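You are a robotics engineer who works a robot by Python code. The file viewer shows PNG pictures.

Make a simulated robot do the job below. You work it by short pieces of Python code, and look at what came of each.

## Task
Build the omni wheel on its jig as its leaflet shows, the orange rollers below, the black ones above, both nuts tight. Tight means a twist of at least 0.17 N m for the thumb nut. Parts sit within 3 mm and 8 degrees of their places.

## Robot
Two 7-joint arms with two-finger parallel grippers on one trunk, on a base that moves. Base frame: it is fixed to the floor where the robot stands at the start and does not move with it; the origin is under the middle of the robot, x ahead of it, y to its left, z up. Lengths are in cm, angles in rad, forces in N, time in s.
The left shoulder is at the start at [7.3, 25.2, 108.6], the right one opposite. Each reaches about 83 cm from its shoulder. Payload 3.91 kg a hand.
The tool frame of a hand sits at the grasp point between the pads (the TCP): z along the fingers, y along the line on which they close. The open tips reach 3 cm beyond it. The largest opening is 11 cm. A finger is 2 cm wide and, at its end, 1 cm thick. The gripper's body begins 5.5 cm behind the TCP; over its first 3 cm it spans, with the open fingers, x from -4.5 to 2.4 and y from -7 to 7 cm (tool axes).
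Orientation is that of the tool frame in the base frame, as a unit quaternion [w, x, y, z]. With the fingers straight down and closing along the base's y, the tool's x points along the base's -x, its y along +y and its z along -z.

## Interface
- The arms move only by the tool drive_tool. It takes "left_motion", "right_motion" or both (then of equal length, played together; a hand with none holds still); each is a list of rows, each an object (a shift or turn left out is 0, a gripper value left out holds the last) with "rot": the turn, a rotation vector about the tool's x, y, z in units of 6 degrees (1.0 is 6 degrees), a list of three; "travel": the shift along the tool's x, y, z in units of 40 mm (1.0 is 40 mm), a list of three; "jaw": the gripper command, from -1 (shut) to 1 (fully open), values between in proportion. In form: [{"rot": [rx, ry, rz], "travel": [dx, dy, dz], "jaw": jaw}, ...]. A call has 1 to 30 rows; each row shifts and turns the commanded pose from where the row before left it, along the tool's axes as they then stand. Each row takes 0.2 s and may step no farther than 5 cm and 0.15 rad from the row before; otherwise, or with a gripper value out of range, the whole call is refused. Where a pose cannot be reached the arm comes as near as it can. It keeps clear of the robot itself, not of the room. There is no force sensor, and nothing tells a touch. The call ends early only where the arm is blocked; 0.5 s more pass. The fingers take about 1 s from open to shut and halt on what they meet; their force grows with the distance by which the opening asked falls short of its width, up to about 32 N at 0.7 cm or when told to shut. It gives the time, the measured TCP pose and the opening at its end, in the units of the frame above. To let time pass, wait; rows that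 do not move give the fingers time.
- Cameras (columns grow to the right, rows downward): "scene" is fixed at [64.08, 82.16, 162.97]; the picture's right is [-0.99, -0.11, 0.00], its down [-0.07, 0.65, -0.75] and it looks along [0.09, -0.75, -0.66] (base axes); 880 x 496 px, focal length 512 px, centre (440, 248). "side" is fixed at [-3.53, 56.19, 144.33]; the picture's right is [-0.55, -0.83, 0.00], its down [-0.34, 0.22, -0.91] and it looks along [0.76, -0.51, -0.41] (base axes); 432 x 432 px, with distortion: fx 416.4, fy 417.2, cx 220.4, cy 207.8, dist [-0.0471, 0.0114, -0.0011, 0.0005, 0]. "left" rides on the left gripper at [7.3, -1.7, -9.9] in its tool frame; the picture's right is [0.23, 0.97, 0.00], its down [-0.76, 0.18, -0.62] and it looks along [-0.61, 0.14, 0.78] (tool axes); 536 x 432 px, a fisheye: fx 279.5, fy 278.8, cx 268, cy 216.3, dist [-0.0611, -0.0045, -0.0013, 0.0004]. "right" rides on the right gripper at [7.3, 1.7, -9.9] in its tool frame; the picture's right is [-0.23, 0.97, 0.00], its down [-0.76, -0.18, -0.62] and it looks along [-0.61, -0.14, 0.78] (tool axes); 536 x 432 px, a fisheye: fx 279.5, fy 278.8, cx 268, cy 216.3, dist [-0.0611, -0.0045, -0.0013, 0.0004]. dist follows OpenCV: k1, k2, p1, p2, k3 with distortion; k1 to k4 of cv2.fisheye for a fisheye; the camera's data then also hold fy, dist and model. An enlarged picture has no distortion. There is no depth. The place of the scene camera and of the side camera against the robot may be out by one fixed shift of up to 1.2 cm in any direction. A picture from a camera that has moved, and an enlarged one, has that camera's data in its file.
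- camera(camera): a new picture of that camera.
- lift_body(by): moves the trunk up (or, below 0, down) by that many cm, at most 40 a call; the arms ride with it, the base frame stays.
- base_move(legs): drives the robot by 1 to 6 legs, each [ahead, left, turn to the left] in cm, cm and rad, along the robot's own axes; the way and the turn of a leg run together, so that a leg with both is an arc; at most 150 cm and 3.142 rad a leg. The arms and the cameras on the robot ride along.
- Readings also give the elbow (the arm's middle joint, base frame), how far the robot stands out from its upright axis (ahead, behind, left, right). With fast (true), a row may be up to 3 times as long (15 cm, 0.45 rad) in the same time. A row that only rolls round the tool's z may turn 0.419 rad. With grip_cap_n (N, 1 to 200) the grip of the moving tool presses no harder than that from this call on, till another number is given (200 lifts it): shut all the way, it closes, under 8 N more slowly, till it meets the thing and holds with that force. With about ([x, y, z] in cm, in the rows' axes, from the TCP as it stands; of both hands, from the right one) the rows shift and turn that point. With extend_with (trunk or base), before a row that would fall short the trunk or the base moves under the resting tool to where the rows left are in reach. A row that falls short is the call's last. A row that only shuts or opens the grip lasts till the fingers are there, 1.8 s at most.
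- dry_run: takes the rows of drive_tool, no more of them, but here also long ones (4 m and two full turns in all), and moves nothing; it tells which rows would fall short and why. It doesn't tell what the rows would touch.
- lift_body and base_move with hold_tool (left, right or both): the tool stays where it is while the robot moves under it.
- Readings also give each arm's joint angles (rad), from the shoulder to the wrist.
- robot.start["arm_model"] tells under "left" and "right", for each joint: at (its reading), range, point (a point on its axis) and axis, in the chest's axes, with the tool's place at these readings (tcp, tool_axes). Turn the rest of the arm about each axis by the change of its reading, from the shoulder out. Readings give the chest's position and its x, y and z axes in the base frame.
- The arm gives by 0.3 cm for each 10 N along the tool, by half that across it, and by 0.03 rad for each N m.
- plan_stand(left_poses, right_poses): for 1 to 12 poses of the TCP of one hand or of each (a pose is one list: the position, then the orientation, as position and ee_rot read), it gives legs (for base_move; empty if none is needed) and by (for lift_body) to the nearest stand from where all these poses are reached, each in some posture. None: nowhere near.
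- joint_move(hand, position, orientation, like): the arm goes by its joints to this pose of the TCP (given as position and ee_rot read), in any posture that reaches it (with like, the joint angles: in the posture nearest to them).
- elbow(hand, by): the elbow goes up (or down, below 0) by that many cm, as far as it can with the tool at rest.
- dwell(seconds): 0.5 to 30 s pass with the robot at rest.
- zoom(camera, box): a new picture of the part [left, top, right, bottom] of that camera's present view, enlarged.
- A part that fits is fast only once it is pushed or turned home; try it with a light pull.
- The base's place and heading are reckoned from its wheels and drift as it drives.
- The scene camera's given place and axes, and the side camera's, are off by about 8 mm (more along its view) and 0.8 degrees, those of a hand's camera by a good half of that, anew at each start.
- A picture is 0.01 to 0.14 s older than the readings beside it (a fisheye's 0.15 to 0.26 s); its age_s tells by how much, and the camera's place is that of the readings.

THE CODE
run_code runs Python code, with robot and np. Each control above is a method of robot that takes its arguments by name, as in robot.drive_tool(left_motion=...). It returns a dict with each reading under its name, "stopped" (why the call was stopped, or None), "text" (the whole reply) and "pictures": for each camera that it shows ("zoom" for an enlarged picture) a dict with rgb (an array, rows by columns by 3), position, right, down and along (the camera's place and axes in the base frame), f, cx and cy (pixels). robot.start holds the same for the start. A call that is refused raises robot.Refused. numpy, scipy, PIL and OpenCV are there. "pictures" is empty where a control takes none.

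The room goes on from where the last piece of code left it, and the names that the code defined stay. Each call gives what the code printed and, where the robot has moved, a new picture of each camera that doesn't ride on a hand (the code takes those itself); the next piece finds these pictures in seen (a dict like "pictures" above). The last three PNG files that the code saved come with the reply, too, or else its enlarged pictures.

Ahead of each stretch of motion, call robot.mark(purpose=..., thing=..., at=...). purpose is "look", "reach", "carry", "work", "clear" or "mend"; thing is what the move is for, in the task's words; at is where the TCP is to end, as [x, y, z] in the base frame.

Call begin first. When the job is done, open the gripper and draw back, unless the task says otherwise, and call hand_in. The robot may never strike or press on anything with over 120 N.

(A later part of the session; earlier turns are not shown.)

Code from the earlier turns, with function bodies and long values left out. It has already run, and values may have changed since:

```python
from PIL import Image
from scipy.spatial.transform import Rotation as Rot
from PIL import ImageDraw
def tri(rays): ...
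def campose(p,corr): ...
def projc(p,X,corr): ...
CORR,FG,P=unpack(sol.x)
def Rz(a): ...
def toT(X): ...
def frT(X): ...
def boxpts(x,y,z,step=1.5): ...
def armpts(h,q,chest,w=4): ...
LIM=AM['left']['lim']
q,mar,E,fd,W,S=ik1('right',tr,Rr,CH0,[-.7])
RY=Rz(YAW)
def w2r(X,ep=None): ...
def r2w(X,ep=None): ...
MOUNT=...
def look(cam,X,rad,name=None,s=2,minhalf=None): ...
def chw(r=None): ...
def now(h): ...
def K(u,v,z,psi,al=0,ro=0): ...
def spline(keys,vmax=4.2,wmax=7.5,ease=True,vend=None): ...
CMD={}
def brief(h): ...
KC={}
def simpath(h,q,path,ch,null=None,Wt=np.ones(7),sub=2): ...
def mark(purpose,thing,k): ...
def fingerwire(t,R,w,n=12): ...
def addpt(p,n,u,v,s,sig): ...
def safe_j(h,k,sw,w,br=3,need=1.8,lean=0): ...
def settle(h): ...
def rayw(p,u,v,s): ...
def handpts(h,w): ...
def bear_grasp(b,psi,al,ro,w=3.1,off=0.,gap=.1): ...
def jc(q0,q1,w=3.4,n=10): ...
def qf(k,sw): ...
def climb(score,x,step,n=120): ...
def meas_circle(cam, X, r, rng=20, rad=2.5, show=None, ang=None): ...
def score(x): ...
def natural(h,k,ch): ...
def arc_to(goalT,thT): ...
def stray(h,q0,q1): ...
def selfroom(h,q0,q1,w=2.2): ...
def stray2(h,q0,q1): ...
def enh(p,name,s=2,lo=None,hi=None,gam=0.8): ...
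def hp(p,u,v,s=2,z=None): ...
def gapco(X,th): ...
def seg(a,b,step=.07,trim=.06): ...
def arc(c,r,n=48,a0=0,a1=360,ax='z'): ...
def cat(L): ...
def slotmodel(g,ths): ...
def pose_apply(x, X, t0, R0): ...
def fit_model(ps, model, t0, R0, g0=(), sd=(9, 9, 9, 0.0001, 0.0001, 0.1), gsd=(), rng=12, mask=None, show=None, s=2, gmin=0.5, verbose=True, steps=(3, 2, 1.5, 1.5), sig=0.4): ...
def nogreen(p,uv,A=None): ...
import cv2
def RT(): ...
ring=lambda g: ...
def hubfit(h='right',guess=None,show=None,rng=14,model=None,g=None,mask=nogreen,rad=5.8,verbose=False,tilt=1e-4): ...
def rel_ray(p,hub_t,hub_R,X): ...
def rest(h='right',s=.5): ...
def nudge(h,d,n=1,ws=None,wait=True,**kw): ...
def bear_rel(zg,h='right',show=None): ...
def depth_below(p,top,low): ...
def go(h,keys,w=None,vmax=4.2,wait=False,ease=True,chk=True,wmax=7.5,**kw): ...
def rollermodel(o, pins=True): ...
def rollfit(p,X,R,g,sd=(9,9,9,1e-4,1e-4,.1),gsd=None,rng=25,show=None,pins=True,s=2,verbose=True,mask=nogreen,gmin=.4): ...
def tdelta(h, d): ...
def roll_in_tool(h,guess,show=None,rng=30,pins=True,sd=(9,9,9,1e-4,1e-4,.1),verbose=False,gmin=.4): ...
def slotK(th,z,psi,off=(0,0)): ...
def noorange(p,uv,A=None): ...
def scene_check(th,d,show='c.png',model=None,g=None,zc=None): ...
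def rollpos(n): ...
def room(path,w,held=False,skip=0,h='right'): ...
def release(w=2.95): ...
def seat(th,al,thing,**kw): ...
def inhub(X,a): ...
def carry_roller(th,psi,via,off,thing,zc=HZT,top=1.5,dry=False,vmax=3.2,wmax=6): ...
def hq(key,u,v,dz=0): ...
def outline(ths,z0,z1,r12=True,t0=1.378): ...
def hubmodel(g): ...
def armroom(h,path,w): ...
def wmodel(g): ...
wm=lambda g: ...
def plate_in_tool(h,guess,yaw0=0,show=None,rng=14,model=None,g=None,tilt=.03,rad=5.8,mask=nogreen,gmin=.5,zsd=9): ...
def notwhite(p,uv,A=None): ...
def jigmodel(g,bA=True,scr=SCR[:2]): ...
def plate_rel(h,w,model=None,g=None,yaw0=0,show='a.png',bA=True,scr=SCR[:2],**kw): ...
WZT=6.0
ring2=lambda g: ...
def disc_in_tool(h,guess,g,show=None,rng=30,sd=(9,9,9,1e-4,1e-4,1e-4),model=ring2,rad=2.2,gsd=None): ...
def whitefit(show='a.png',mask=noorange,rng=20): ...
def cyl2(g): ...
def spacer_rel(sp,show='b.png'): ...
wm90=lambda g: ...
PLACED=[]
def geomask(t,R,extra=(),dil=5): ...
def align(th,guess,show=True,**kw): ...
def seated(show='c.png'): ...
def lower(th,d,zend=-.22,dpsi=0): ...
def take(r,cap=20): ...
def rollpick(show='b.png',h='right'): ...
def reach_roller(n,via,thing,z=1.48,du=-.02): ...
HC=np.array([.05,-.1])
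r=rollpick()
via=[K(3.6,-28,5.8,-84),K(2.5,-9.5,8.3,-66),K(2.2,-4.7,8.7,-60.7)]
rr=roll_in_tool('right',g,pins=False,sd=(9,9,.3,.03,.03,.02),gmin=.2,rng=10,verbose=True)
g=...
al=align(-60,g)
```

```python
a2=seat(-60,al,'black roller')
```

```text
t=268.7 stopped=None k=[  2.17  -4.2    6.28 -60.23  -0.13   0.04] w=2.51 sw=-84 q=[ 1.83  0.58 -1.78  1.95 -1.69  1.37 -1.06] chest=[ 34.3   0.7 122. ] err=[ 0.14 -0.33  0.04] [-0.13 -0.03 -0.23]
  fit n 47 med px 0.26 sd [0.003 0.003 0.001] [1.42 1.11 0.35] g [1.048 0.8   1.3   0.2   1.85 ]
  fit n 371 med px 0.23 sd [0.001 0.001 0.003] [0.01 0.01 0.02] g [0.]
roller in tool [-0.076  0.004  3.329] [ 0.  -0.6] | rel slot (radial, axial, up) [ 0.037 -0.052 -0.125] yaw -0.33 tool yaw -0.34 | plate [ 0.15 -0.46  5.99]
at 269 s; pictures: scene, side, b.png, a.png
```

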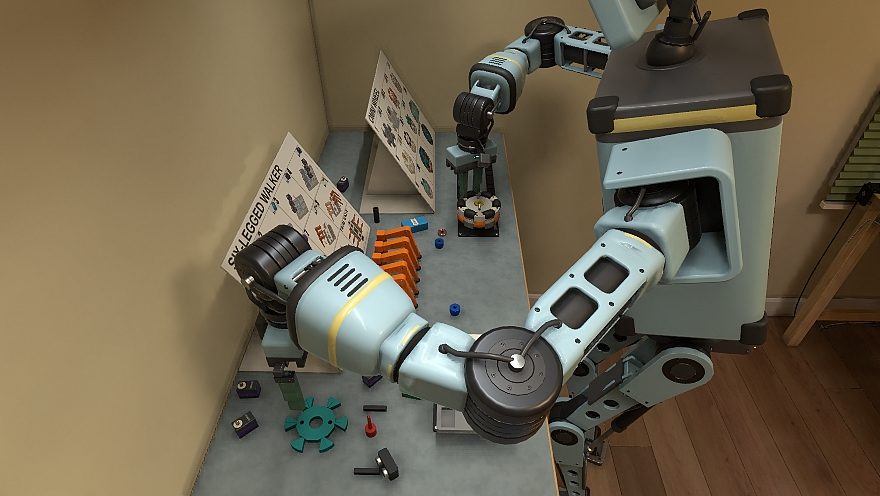

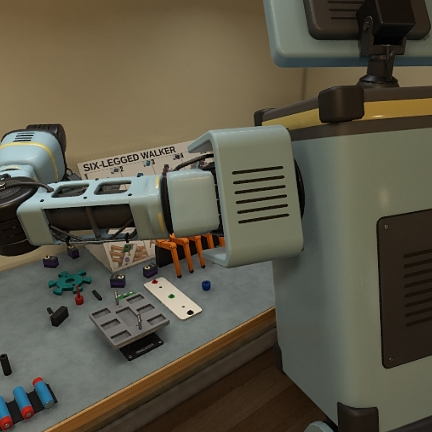

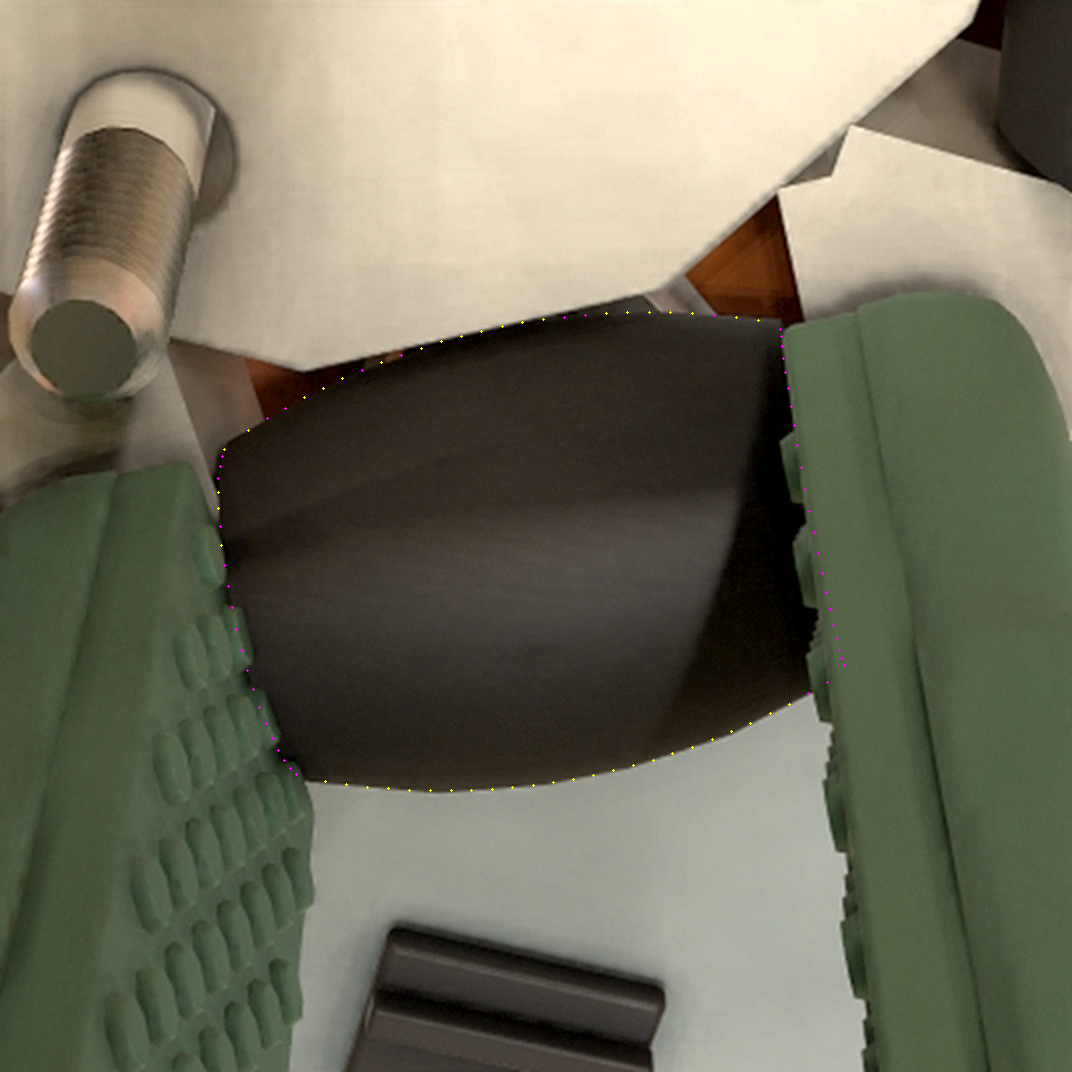

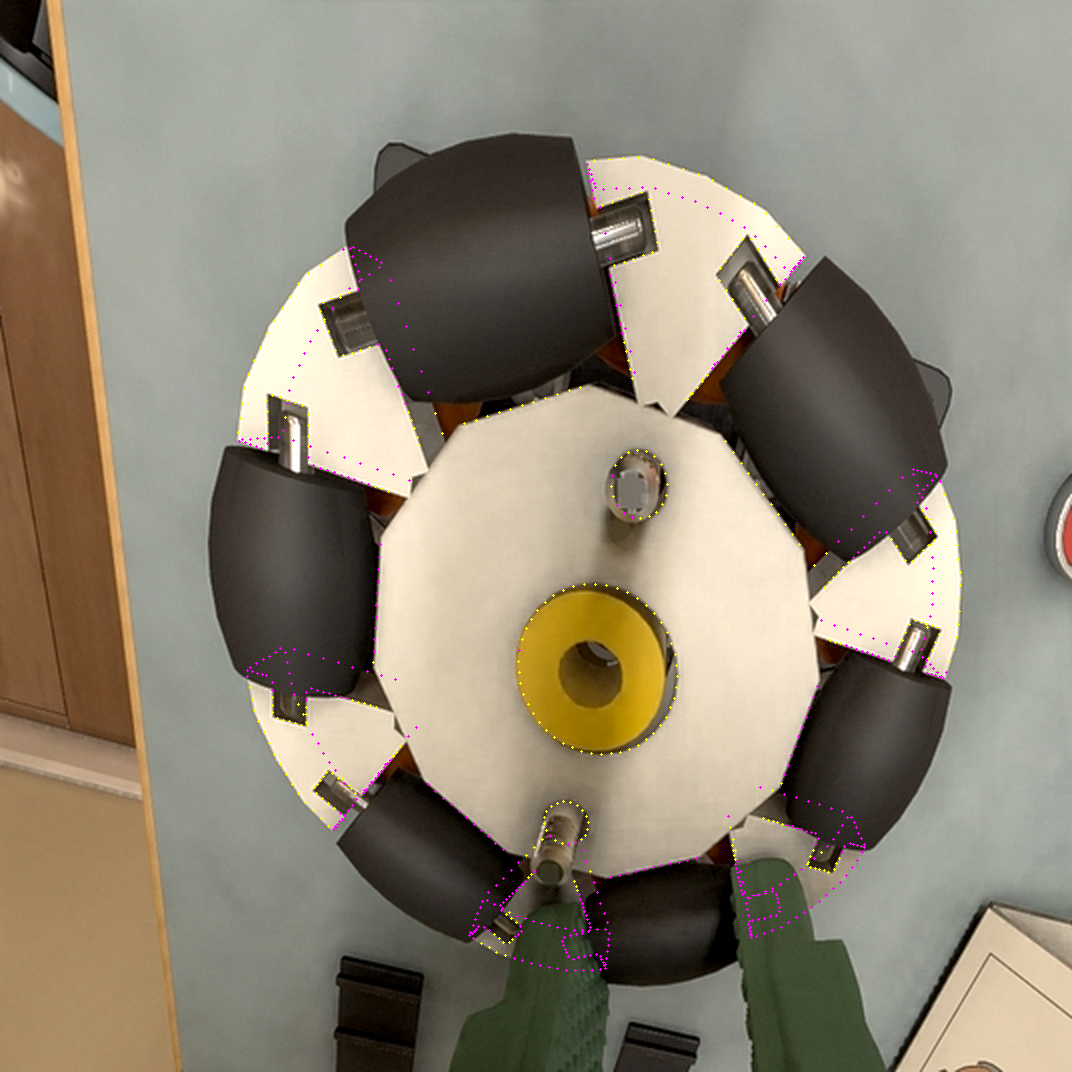

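```python
def wfit(h='right',zc=WZT,show=None,extra=(),rad=5.8,model=None,mask=None):
    X=w2r(frT([*HC,zc]))+(now(h)[0]-CMD[h][0])*np.array([.8,.8,0]); p=look(h,X,rad); model=model or wm90
    t,R,_=fit_model(p,model,X,RT(),[0],sd=(9,9,9,1e-4,1e-4,.1),gsd=[1e-4],rng=20,mask=mask or geomask(X,RT(),extra,8),steps=(4,3,2),verbose=False)
    t,R,_=fit_model(p,model,t,R,[0],sd=(9,9,9,1e-4,1e-4,.1),gsd=[1e-4],rng=0,mask=mask or geomask(t,R,extra,3),steps=(3,2,1.5,1.5),show=show)
    return t,R,p
def centre_state(h='right',show=True):
    t,R,p=wfit(h); out={}
    q=look(h,t+R@[0,0,.1],1.7)
    ts,Rs,gs=fit_model(q,ring2,t+R@[-.08,0,.13],R,[1.075,.452],sd=(9,9,9,1e-4,1e-4,1e-4),gsd=[1e-4]*2,rng=10,show='b.png' if show else None,steps=(4,3,2,1.5))
    print('spacer top rel plate (hand)',((ts-t)@R).round(3))
    C0=frT([*HC,WZT]); zs=look('scene',C0,4.5)
    tp,Rp,_=fit_model(zs,wm90,C0,RY,[0],sd=(9,9,1e-4,1e-4,1e-4,.1),gsd=[1e-4],rng=6,mask=geomask(C0,RY,(),3),verbose=False)
    print('plate (scene)',toT(tp).round(3),np.degrees(Rot.from_matrix(RY.T@Rp).as_rotvec())[2].round(2))
    tq,Rq,_=fit_model(zs,ring2,tp+Rp@((ts-t)@R),Rp,[1.075,.452],sd=(9,9,1e-4,1e-4,1e-4,1e-4),gsd=[1e-4]*2,rng=4,show='c.png' if show else None,s=1.4)
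    X,e=tri([rel_ray(zs,tp,Rp,tq),rel_ray(q,t,R,ts)]); print('spacer top rel plate (both)',X.round(3),np.round(e,3)); out['sp']=X
    for s_ in(1,-1):
        q=look(h,t+R@[0,s_*2.35,2.0],.9); 
        a,_,ga=fit_model(q,lambda g:arc([0,0,0],g[0],32),t+R@[-.03,s_*2.35+.1,2.0],R,[.19],sd=(9,9,1e-4,1e-4,1e-4,1e-4),gsd=[.03],rng=25,show=('s%d.png'%s_) if show else None,steps=(6,4,3,2),gmin=.2)
        print('stud',s_,((a-t)@R).round(3),ga.round(3)); out[s_]=(a-t)@R
    return out
cs=centre_state()
```

```text
fit n 387 med px 0.22 sd [0.001 0.001 0.003] [0.01 0.01 0.02] g [0.]
  fit n 71 med px 0.19 sd [0.001 0.002 0.007] [0.01 0.01 0.01] g [1.075 0.452]
spacer top rel plate (hand) [-0.107 -0.017  0.095]
plate (scene) [ 0.069 -0.129  6.   ] -0.03
  fit n 64 med px 0.29 sd [0.003 0.004 0.   ] [0.01 0.01 0.01] g [1.075 0.452]
spacer top rel plate (both) [-0.106 -0.005  0.143] [0. 0.]
  fit n 29 med px 0.32 sd [0.001 0.001 0.   ] [0.01 0.01 0.01] g [0.196]
stud 1 [-0.043  2.411  2.   ] [0.196]
  fit n 31 med px 0.2 sd [0.001 0.001 0.   ] [0.01 0.01 0.01] g [0.196]
stud -1 [-0.058 -2.259  2.   ] [0.196]
at 269 s; pictures: c.png, s1.png, s-1.png
```

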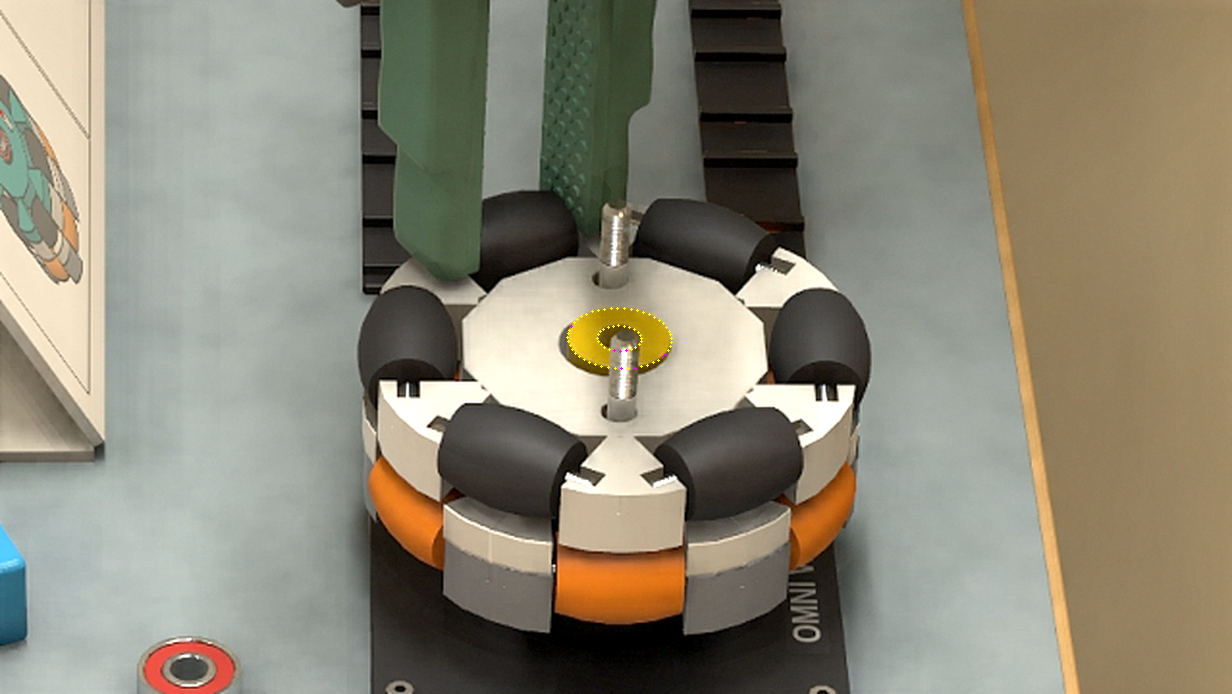

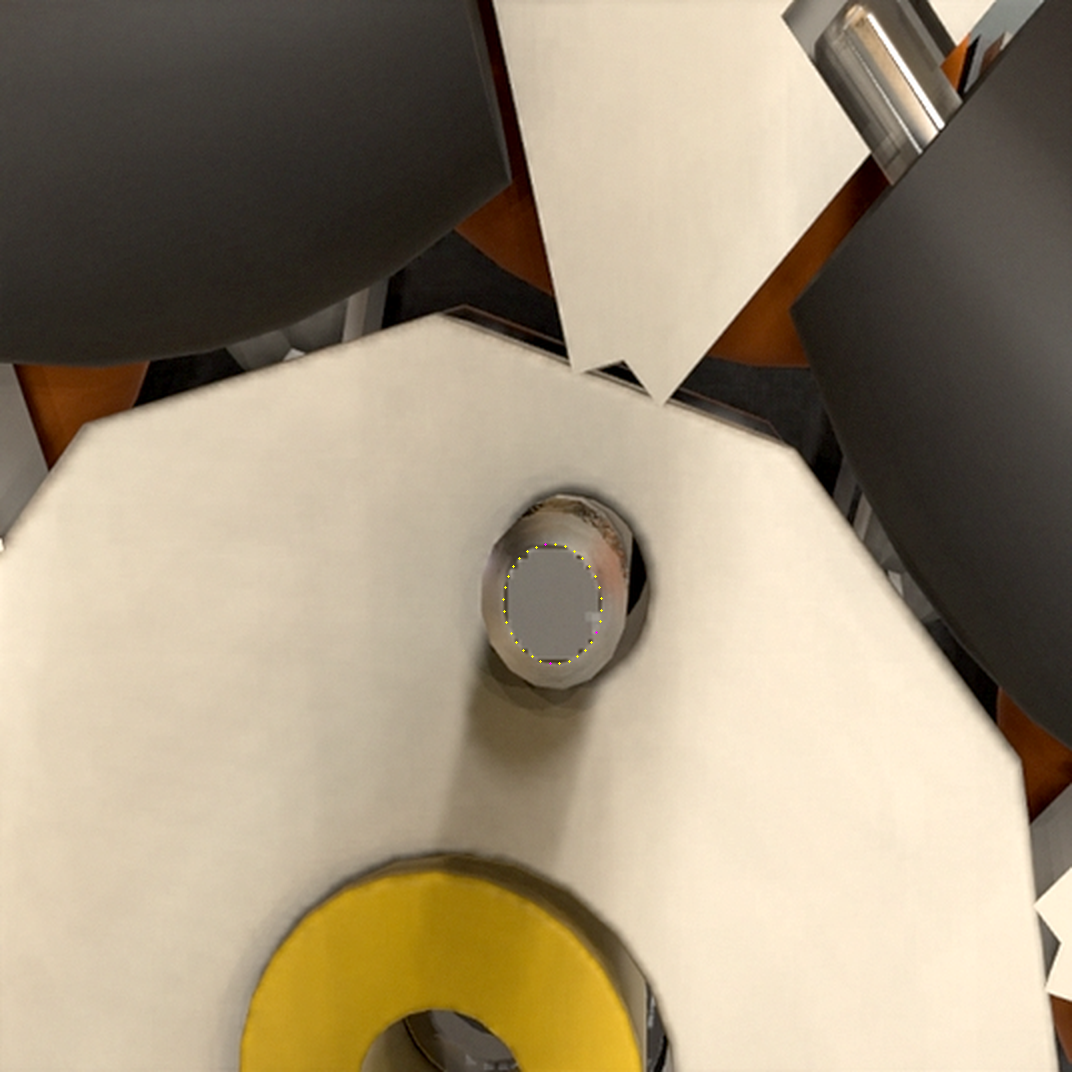

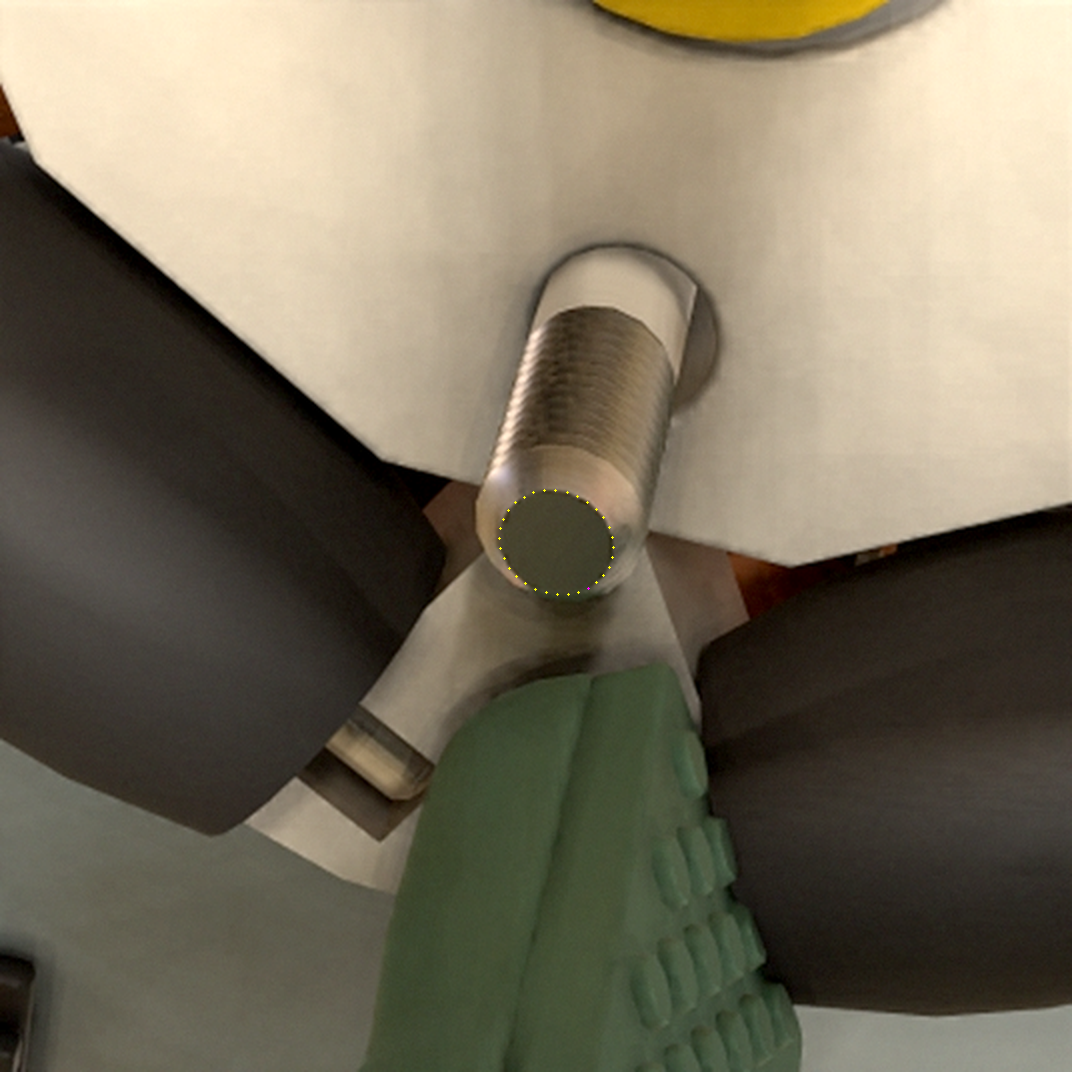

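```python
PLACED.append(-60)
k0=KC['right'].copy(); kp=K(1.5,-21,12,-85)
keys=[k0+[0,0,1.9,0,0,0],K(2.1,-7,10.3,-64),kp]
print(room(np.vstack([k0,spline([k0]+keys)]),2.95,skip=-1))
mark('clear','black roller',kp); release(); go('right',keys,wait=True); seated()
p=look('left',w2r(frT([29,55.1,.7])),10,'a.png')
print(MOUNT, CORR)
```

```text
(1.11, 2.06, 8.38)
t=269.5 stopped=None k=[  2.17  -4.2    6.28 -60.23  -0.13   0.04] w=2.92 sw=-84 q=[ 1.83  0.58 -1.78  1.95 -1.69  1.37 -1.06] chest=[ 34.3   0.7 122. ] err=[ 0.14 -0.34  0.04] [-0.13 -0.03 -0.23]
t=272.2 stopped=None k=[  1.55 -21.18  11.96 -84.92  -0.09  -0.08] w=2.92 sw=-84 q=[ 1.95  0.95 -1.75  1.85 -1.56  1.45 -1.11] chest=[ 34.3   0.7 122. ] err=[ 0.05 -0.17 -0.04] [-0.08 -0.09  0.08]
plate [ 0.071 -0.131  6.   ] 0.01
{'right': (array([ 7.3,  1.7, -9.9]), array([[-0.227, -0.762, -0.607],
       [ 0.974, -0.177, -0.141],
       [-0.   , -0.623,  0.782]])), 'left': (array([ 7.3, -1.7, -9.9]), array([[ 0.227, -0.762, -0.607],
       [ 0.974,  0.177,  0.141],
       [ 0.   , -0.623,  0.782]]))} {'scene': array([-1.248,  0.057, -0.563,  0.006, -0.004, -0.   ]), 'side': array([-0.433, -0.033,  0.447,  0.004, -0.006, -0.   ]), 'left': array([ 0.007, -0.045,  0.34 , -0.005,  0.004, -0.001]), 'right': array([ 0.132, -0.005,  0.528, -0.003,  0.011,  0.008])}
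at 272 s; pictures: scene, side, c.png, a.png
```

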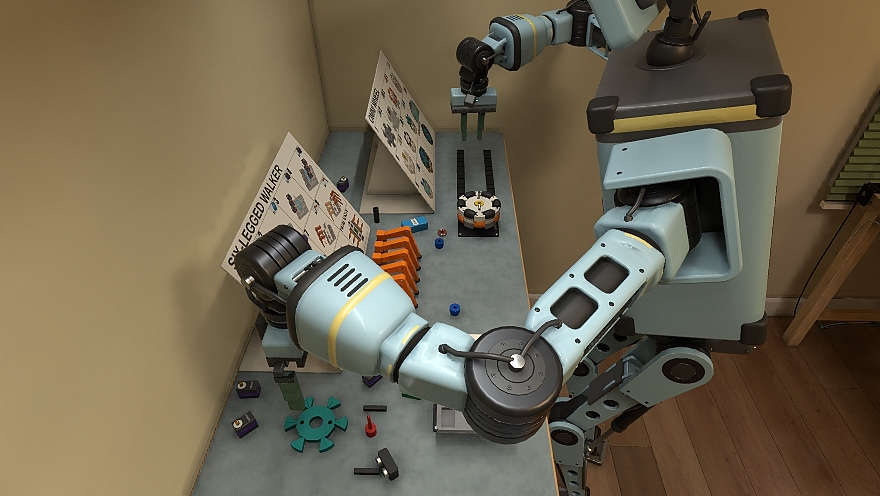

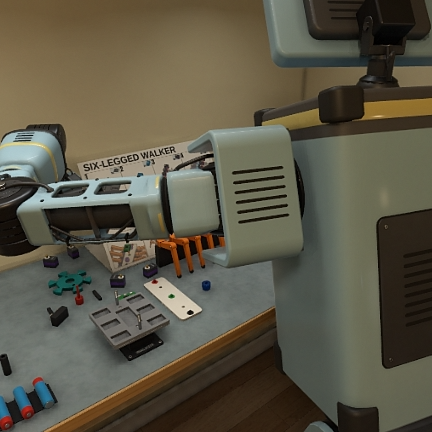

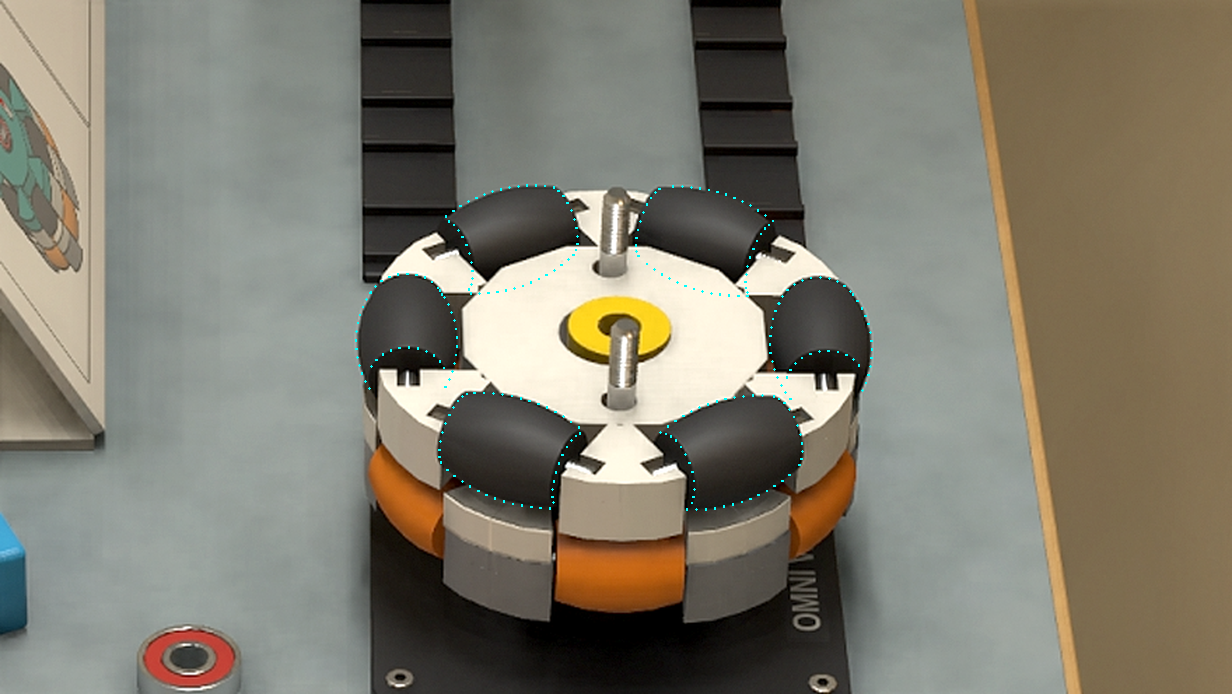

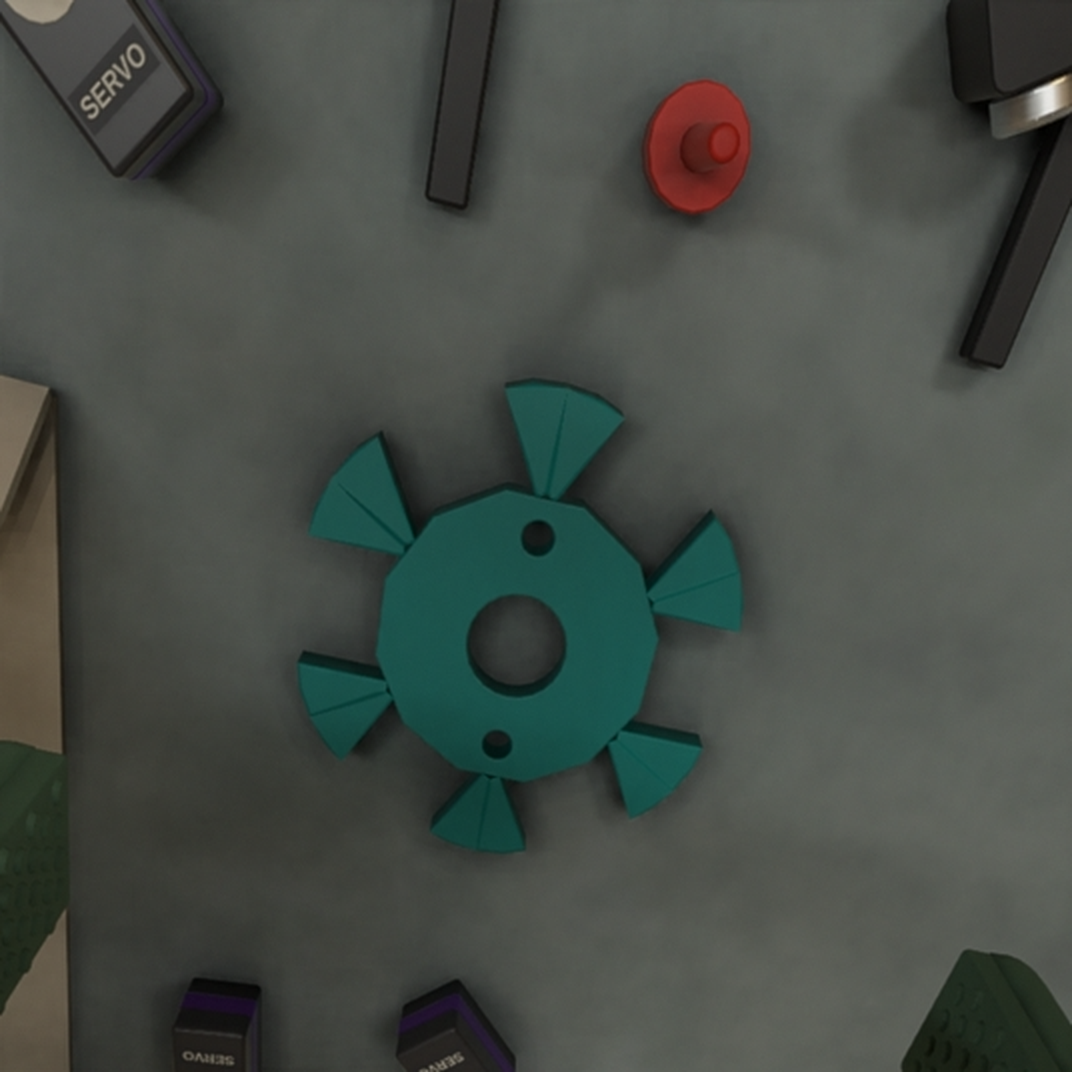

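```python
pr=robot.camera(camera='right')['pictures']['right']
Image.fromarray(np.asarray(pr['rgb'])).resize((1072,864),Image.LANCZOS).save('a.png')
def covermodel(g,bot=True):
    # holes along x, top at z=0; g: hole r, centre r, thickness
    L=[arc([0,0,0],g[1],48),arc([2.355,0,0],g[0],20),arc([-2.355,0,0],g[0],20)]
    pl=[(4.927,1.25),(5.14,.65),(5.185,0),(5.14,-.65),(4.927,-1.25)]
    for k in range(6):
        Q=Rz(np.radians(60*k))
        for a,b in zip(pl[:-1],pl[1:]):
            A,D=seg([*a,0],[*b,0],.13,.08); L.append((A@Q.T,D@Q.T))
        for s in(1,-1):
            A,D=seg([4.927,s*1.27,0],[3.3,s*.33,0],.15,.15); L.append((A@Q.T,D@Q.T))
        Q=Rz(np.radians(60*k+30)); A,D=seg([3.139,-.8,0],[3.139,.8,0],.15,.05); L.append((A@Q.T,D@Q.T))
    return cat(L)
X=w2r(frT([29,55.1,.68])); p=look('left',X,6)
t,R,g_=fit_model(p,covermodel,X,RT()@Rz(np.radians(.9)),[.359,1.149],sd=(9,9,9,1e-4,1e-4,.1),gsd=[.03,.03],rng=20,show='b.png',steps=(4,3,2,1.5,1.5),gmin=.3)
print(toT(r2w(t)).round(2),np.degrees(Rot.from_matrix(RT().T@R).as_rotvec()).round(2))
```

```text
fit n 381 med px 0.3 sd [0.002 0.001 0.006] [0.01 0.01 0.02] g [0.359 1.147]
[29.09 54.73  0.65] [0.   0.   1.29]
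at 272 s; pictures: a.png, b.png
```

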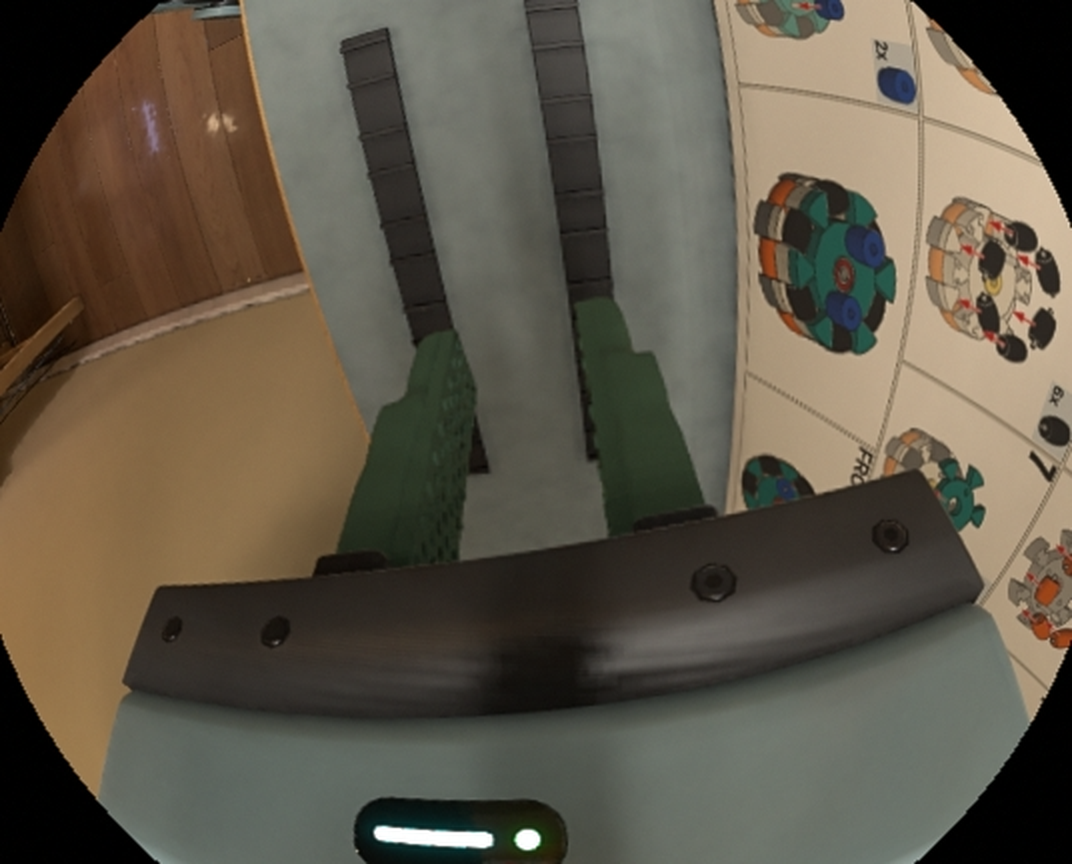

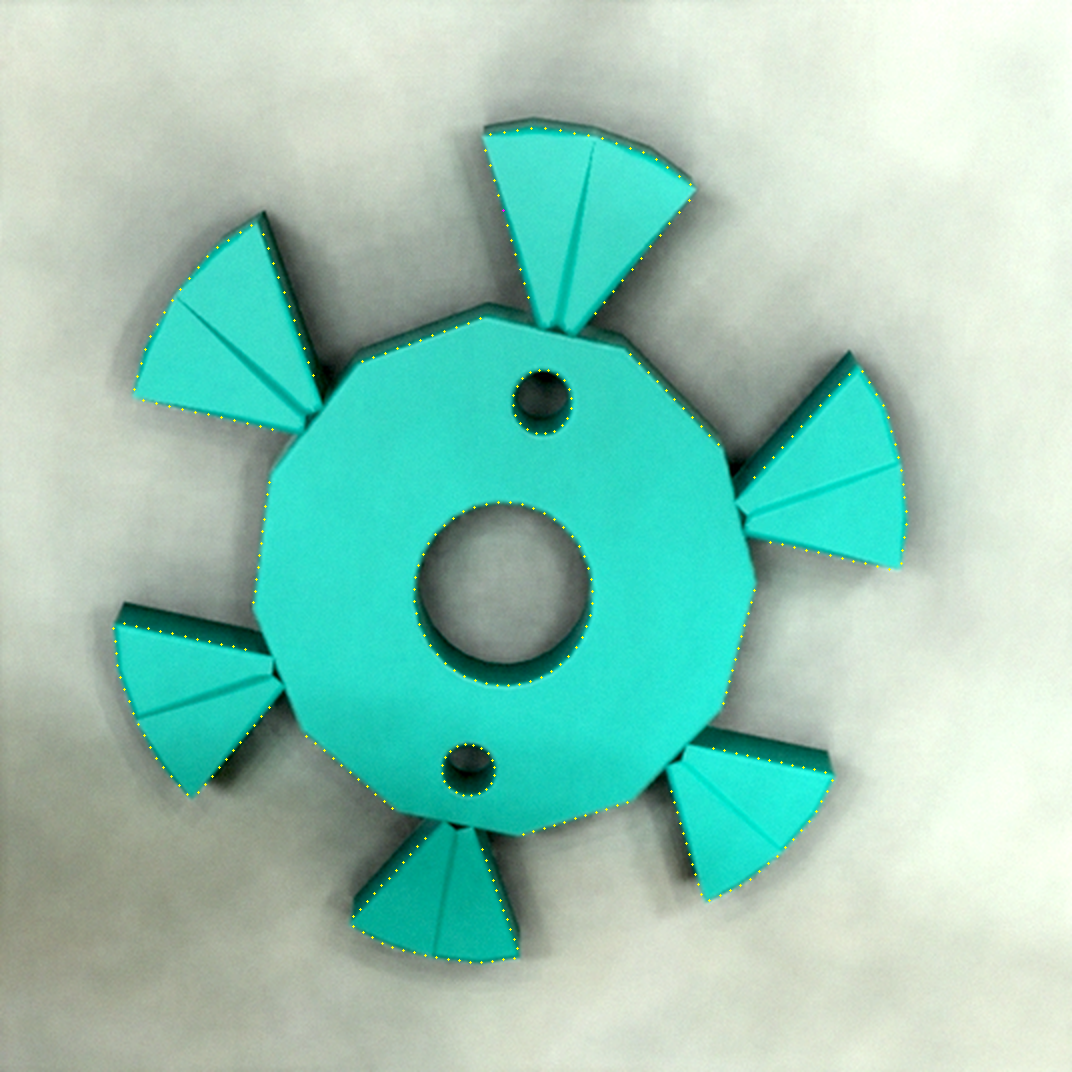

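```python
z=robot.zoom(camera='right',box=[360,70,470,190])['pictures']['zoom']; enh(z,None,2).rotate(90,expand=True).save('a.png')
z=robot.zoom(camera='right',box=[350,0,470,70])['pictures']['zoom']; enh(z,None,2).rotate(90,expand=True).save('b.png')
z=look('scene',frT([29,55.1,.4]),6); enh(z,'c.png',1.4)
```

```text
at 272 s; pictures: a.png, b.png, c.png
```

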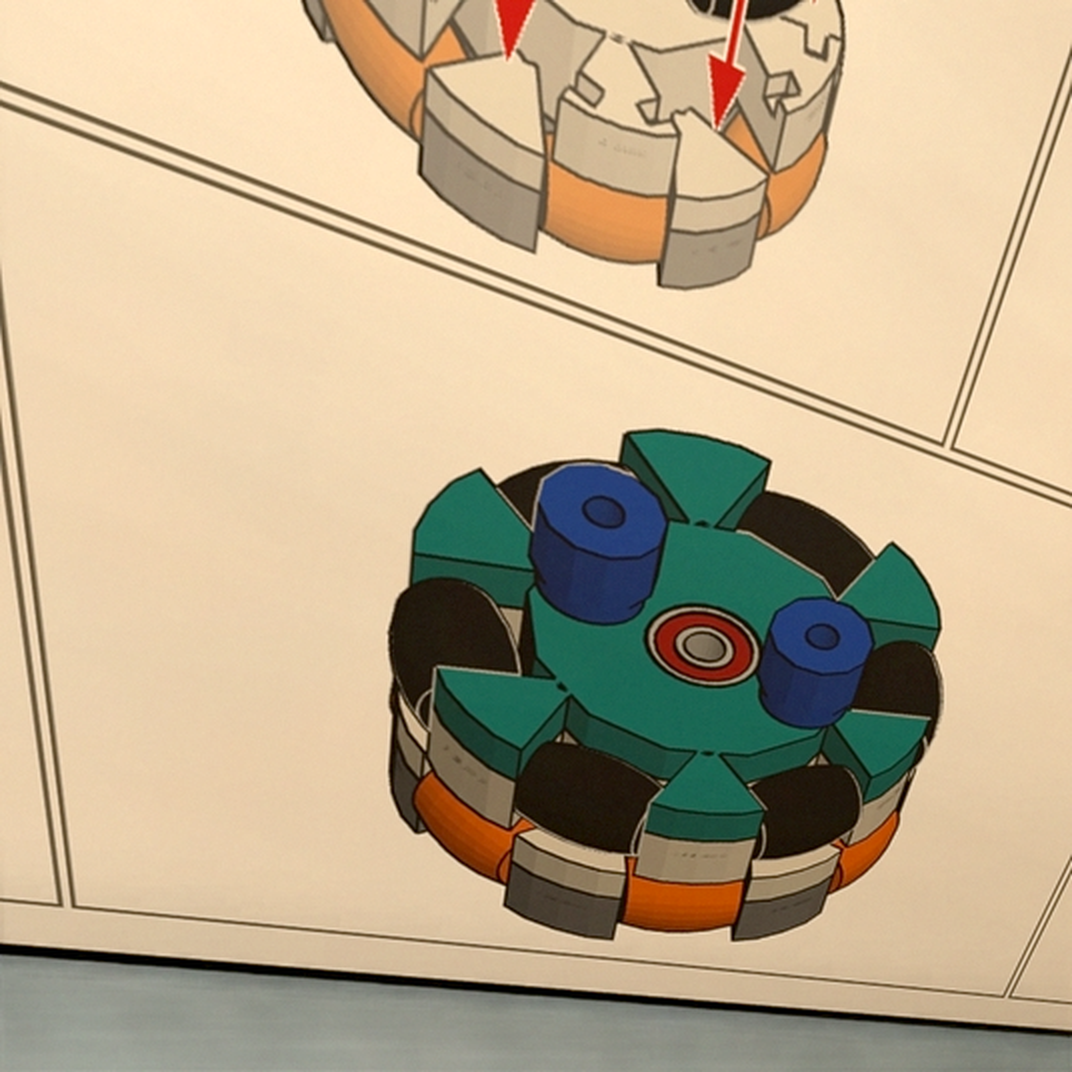

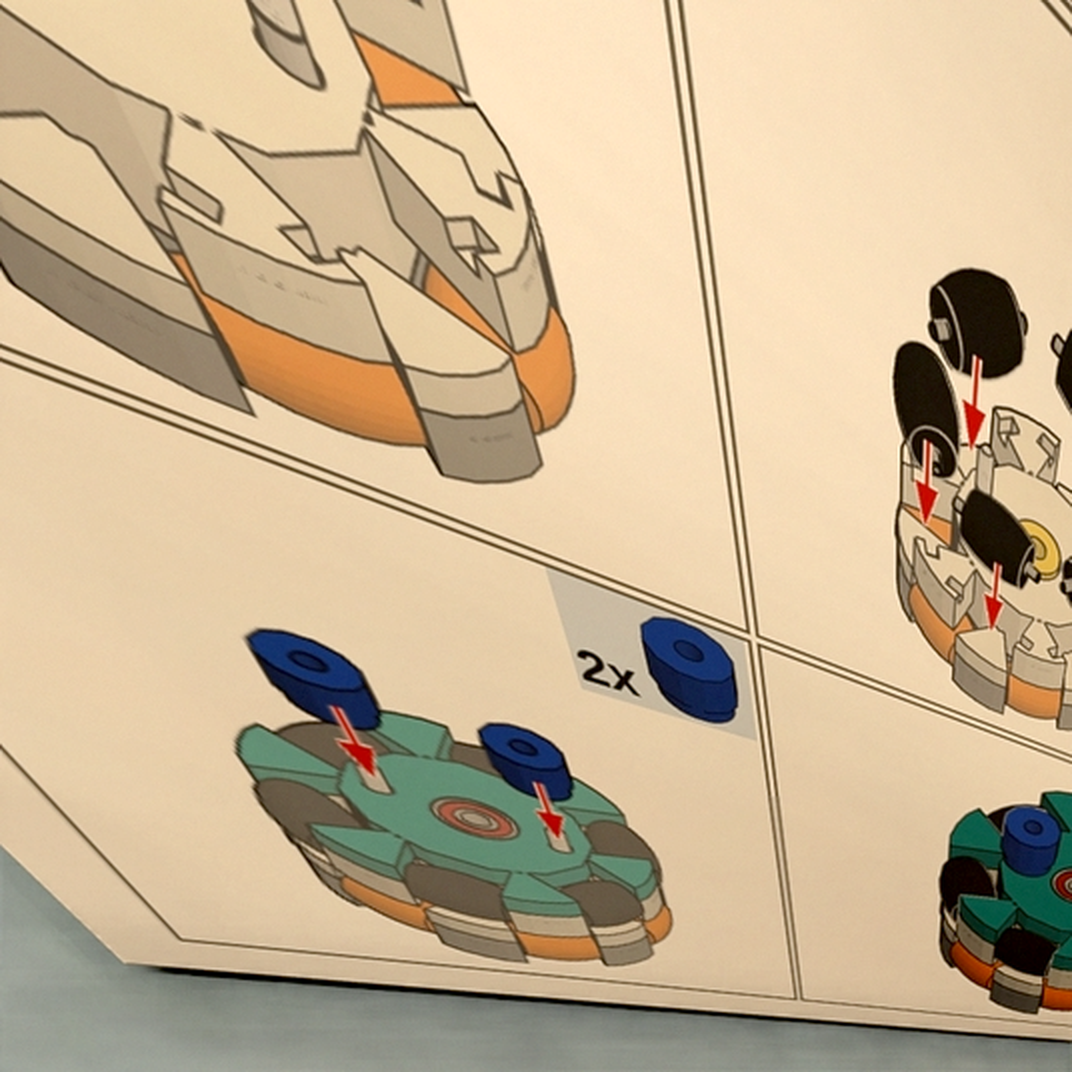

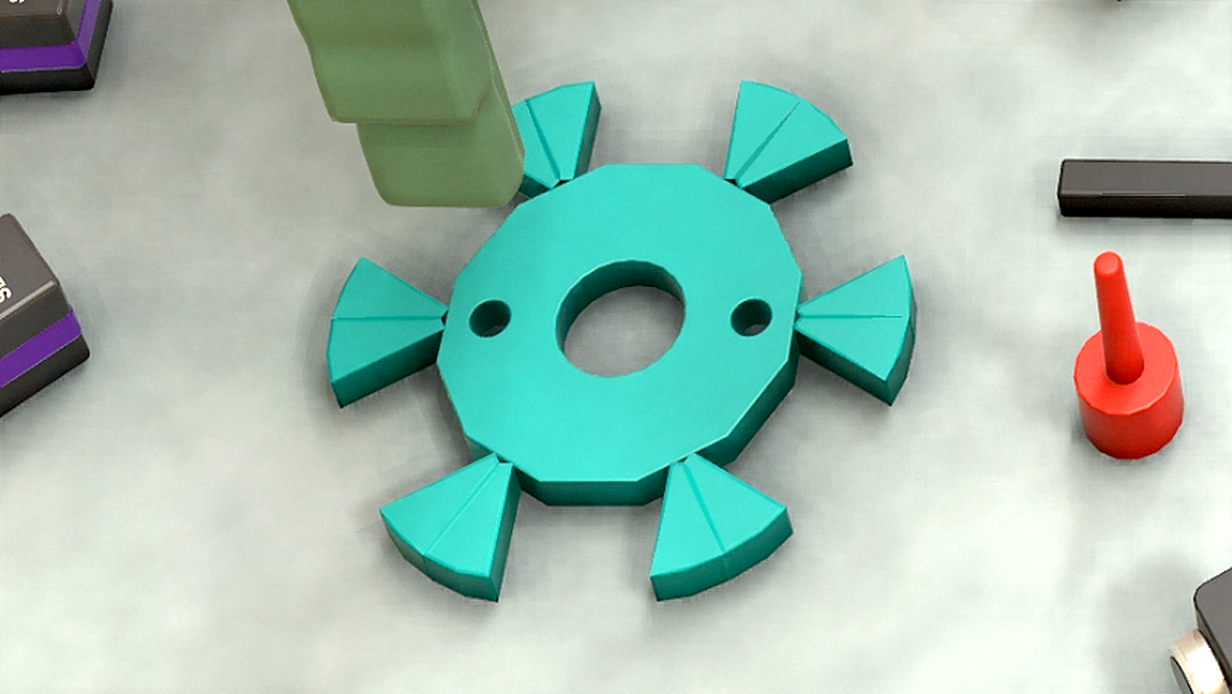

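```python
brief('left')
CV=np.array([29.05,54.95])
for pp,pl in((31.3,-60),(-28.7,-120),(-28.7,60),(1.3,-90)):
    k0=KC['left'].copy(); kg=K(*CV,.1,pp)
    path=np.vstack([spline([k0,K(*CV,2.2,pp),kg]),spline([kg,kg+[0,0,3,0,0,0],K(24,52,11.5,pp+(pl-pp)*.12),K(10,38,14.5,pp+(pl-pp)*.42),K(2,12,12,pp+(pl-pp)*.88),K(.03,1.5,10,pl),K(.03,0,8.6,pl),K(.03,0,6.2,pl)])])
    Q=simpath('left',np.array(S['left_joint angles']),path,chw())
    print(pp,pl,len(path),'margin',np.minimum(Q-LIM[:,0],LIM[:,1]-Q).min(0).round(2),'q end',Q[-1].round(2),armroom('left',path,11))
print(LIM)
```

```text
t=272.2 stopped=None k=[28.05 54.76 14.97 -0.01  0.13  0.23] w=10.99 sw=101 q=[ 1.47  1.26 -1.04  1.54  1.45 -1.71  0.58] chest=[ 34.3   0.7 122. ] err=[ 0.05 -0.23 -0.03] [-0.23  0.13 -0.01]
31.3 -60 28 margin [1.41 0.38 1.13 0.18 1.35 0.14 1.68] q end [ 1.51 -0.02 -1.44  1.58  1.21 -1.71  0.85] {'wleaf': 3.4, 'table': 2.8}
-28.7 -120 27 margin [1.4  0.38 1.12 0.18 1.34 0.16 2.49] q end [ 1.52 -0.02 -1.45  1.58  1.22 -1.7  -0.19] {'wleaf': 3.9, 'table': 3.8}
-28.7 60 27 margin [1.47 0.37 1.19 0.18 1.34 0.12 0.04] q end [ 1.46 -0.03 -1.38  1.58  1.15 -1.76  2.92] {'wleaf': 3.9, 'table': 3.8}
1.3 -90 26 margin [1.41 0.38 1.12 0.18 1.34 0.15 2.21] q end [ 1.52 -0.02 -1.44  1.58  1.22 -1.7   0.33] {'wleaf': 3.2, 'table': 2.8}
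[[-1.152  2.967]
 [-0.401  2.566]
 [-2.566  2.566]
 [ 0.035  2.513]
 [-2.862  2.862]
 [-2.007  2.007]
 [-3.002  3.002]]
at 272 s; pictures: none, as the robot has not moved
```

```python
zs=look('scene',frT([0,0,6]),12); cs_=campose(zs,CORR)[0]; print(toT(cs_))
im=enh(zs,None,1.2); d=ImageDraw.Draw(im)
for (pp,pl),col in zip(((31.3,-60),(-28.7,-120)),((255,0,0),(0,0,255))):
    k0=KC['left'].copy(); kg=K(*CV,.1,pp)
    path=np.vstack([spline([k0,K(*CV,2.2,pp),kg]),spline([kg,kg+[0,0,3,0,0,0],K(24,52,11.5,pp+(pl-pp)*.12),K(10,38,14.5,pp+(pl-pp)*.42),K(2,12,12,pp+(pl-pp)*.88),K(.03,1.5,10,pl),K(.03,0,8.6,pl)])])
    Q=simpath('left',np.array(S['left_joint angles']),path,chw()); a=armpts('left',Q[-1],chw(),10.3); print(a.keys(), Q[:,3].round(2), Q[:,5].round(2))
    for n in a:
        if np.ndim(a[n])==2:
            for u,v in projc(zs,a[n],CORR)*1.2: d.ellipse([u-2,v-2,u+2,v+2],fill=col)
im.save('a.png')
```

```text
[  7.397 100.027  78.153]
dict_keys(['body', 'tips', 'fore', 'upper', 'Ps', 'As', 't', 'R']) [1.53 1.52 1.51 1.49 1.46 1.43 1.4  1.38 1.41 1.48 1.61 1.76 1.91 2.04 2.15 2.25 2.31 2.33 2.33 2.3  2.24 2.17 2.08 1.98 1.86 1.72 1.63 1.6 ] [-1.7  -1.68 -1.65 -1.6  -1.54 -1.46 -1.41 -1.39 -1.43 -1.51 -1.57 -1.62 -1.63 -1.65 -1.68 -1.71 -1.75 -1.79 -1.83 -1.85 -1.86 -1.86 -1.86 -1.84
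 -1.82 -1.79 -1.76 -1.74]
dict_keys(['body', 'tips', 'fore', 'upper', 'Ps', 'As', 't', 'R']) [1.53 1.52 1.5  1.47 1.43 1.4  1.38 1.41 1.48 1.61 1.76 1.91 2.04 2.15 2.25 2.31 2.33 2.33 2.3  2.24 2.17 2.08 1.98 1.86 1.72 1.63 1.6 ] [-1.7  -1.66 -1.61 -1.54 -1.46 -1.4  -1.38 -1.42 -1.5  -1.57 -1.61 -1.63 -1.65 -1.67 -1.7  -1.74 -1.78 -1.82 -1.84 -1.85 -1.85 -1.84 -1.83 -1.81
 -1.78 -1.75 -1.73]
at 272 s; pictures: a.png
```

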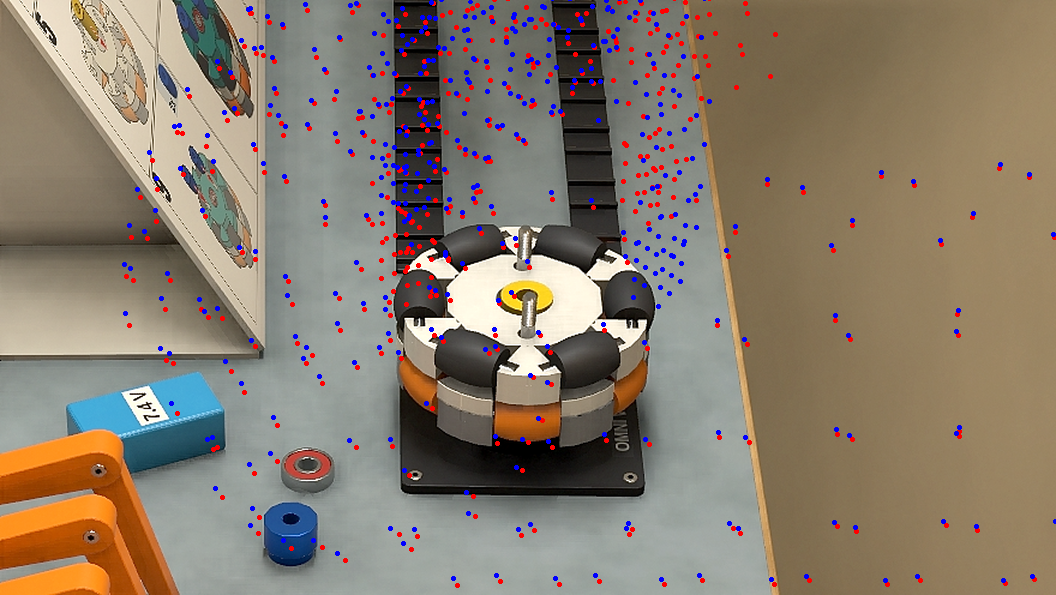

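```python
PP=-28.7
mark('reach','cover',K(*CV,.08,PP))
go('left',[K(*CV,5,PP+2),K(*CV,1.7,PP)],wait=True)
def cover_in_tool(guess,yaw0,show='a.png',rng=20,tilt=.03,mask=None,h='left'):
    w=plate_in_tool(h,guess,yaw0=yaw0,show=show,rng=rng,model=covermodel,g=[.359,1.149],tilt=tilt,rad=6.6,mask=mask or nofinger,gmin=.3)
    print('cover in tool',w[0].round(3),w[1].round(2)); return w
def nofinger(p,uv,A=None):
    h=[k for k in p['tool'] if True] if False else None
    H,W=p['rgb'].shape[:2]; a=np.zeros((H,W),np.uint8); tt,RR=p['tool'][HAND]; w=S[HAND+'_width']
    for sg in(1,-1):
        for B in(boxpts((-1,1),sorted((sg*w/2,sg*(w/2+1.15))),(.3,3.0),2),boxpts((-1.15,1.15),sorted((sg*w/2,sg*(w/2+1.55))),(-5.4,.3),3)):
            cv2.fillConvexPoly(a,cv2.convexHull(projc(p,B@RR.T+tt,CORR).astype(np.int32)),1)
    a=cv2.dilate(a,np.ones((9,9),np.uint8))>0
    return ~a[np.clip(uv[:,1].astype(int),0,H-1),np.clip(uv[:,0].astype(int),0,W-1)]
HAND='left'
# holes lie at 1.3 deg; the tool's x points to 180+PP
cw=cover_in_tool([0,0,4.0],1.3-(180+PP),tilt=1e-4)
```

```text
t=274.6 stopped=None k=[ 29.08  54.66   1.71 -28.46  -0.01  -0.22] w=10.99 sw=93 q=[ 1.25  1.18 -1.1   1.41  1.36 -1.42  0.04] chest=[ 34.3   0.7 122. ] err=[ 0.03 -0.3   0.01] [ 0.19 -0.11  0.24]
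  fit n 378 med px 0.3 sd [0.002 0.001 0.004] [0.01 0.01 0.02] g [0.359 1.149]
cover in tool [0.006 0.029 4.012] [-0.    0.   -0.22]
at 275 s; pictures: scene, side, a.png
```

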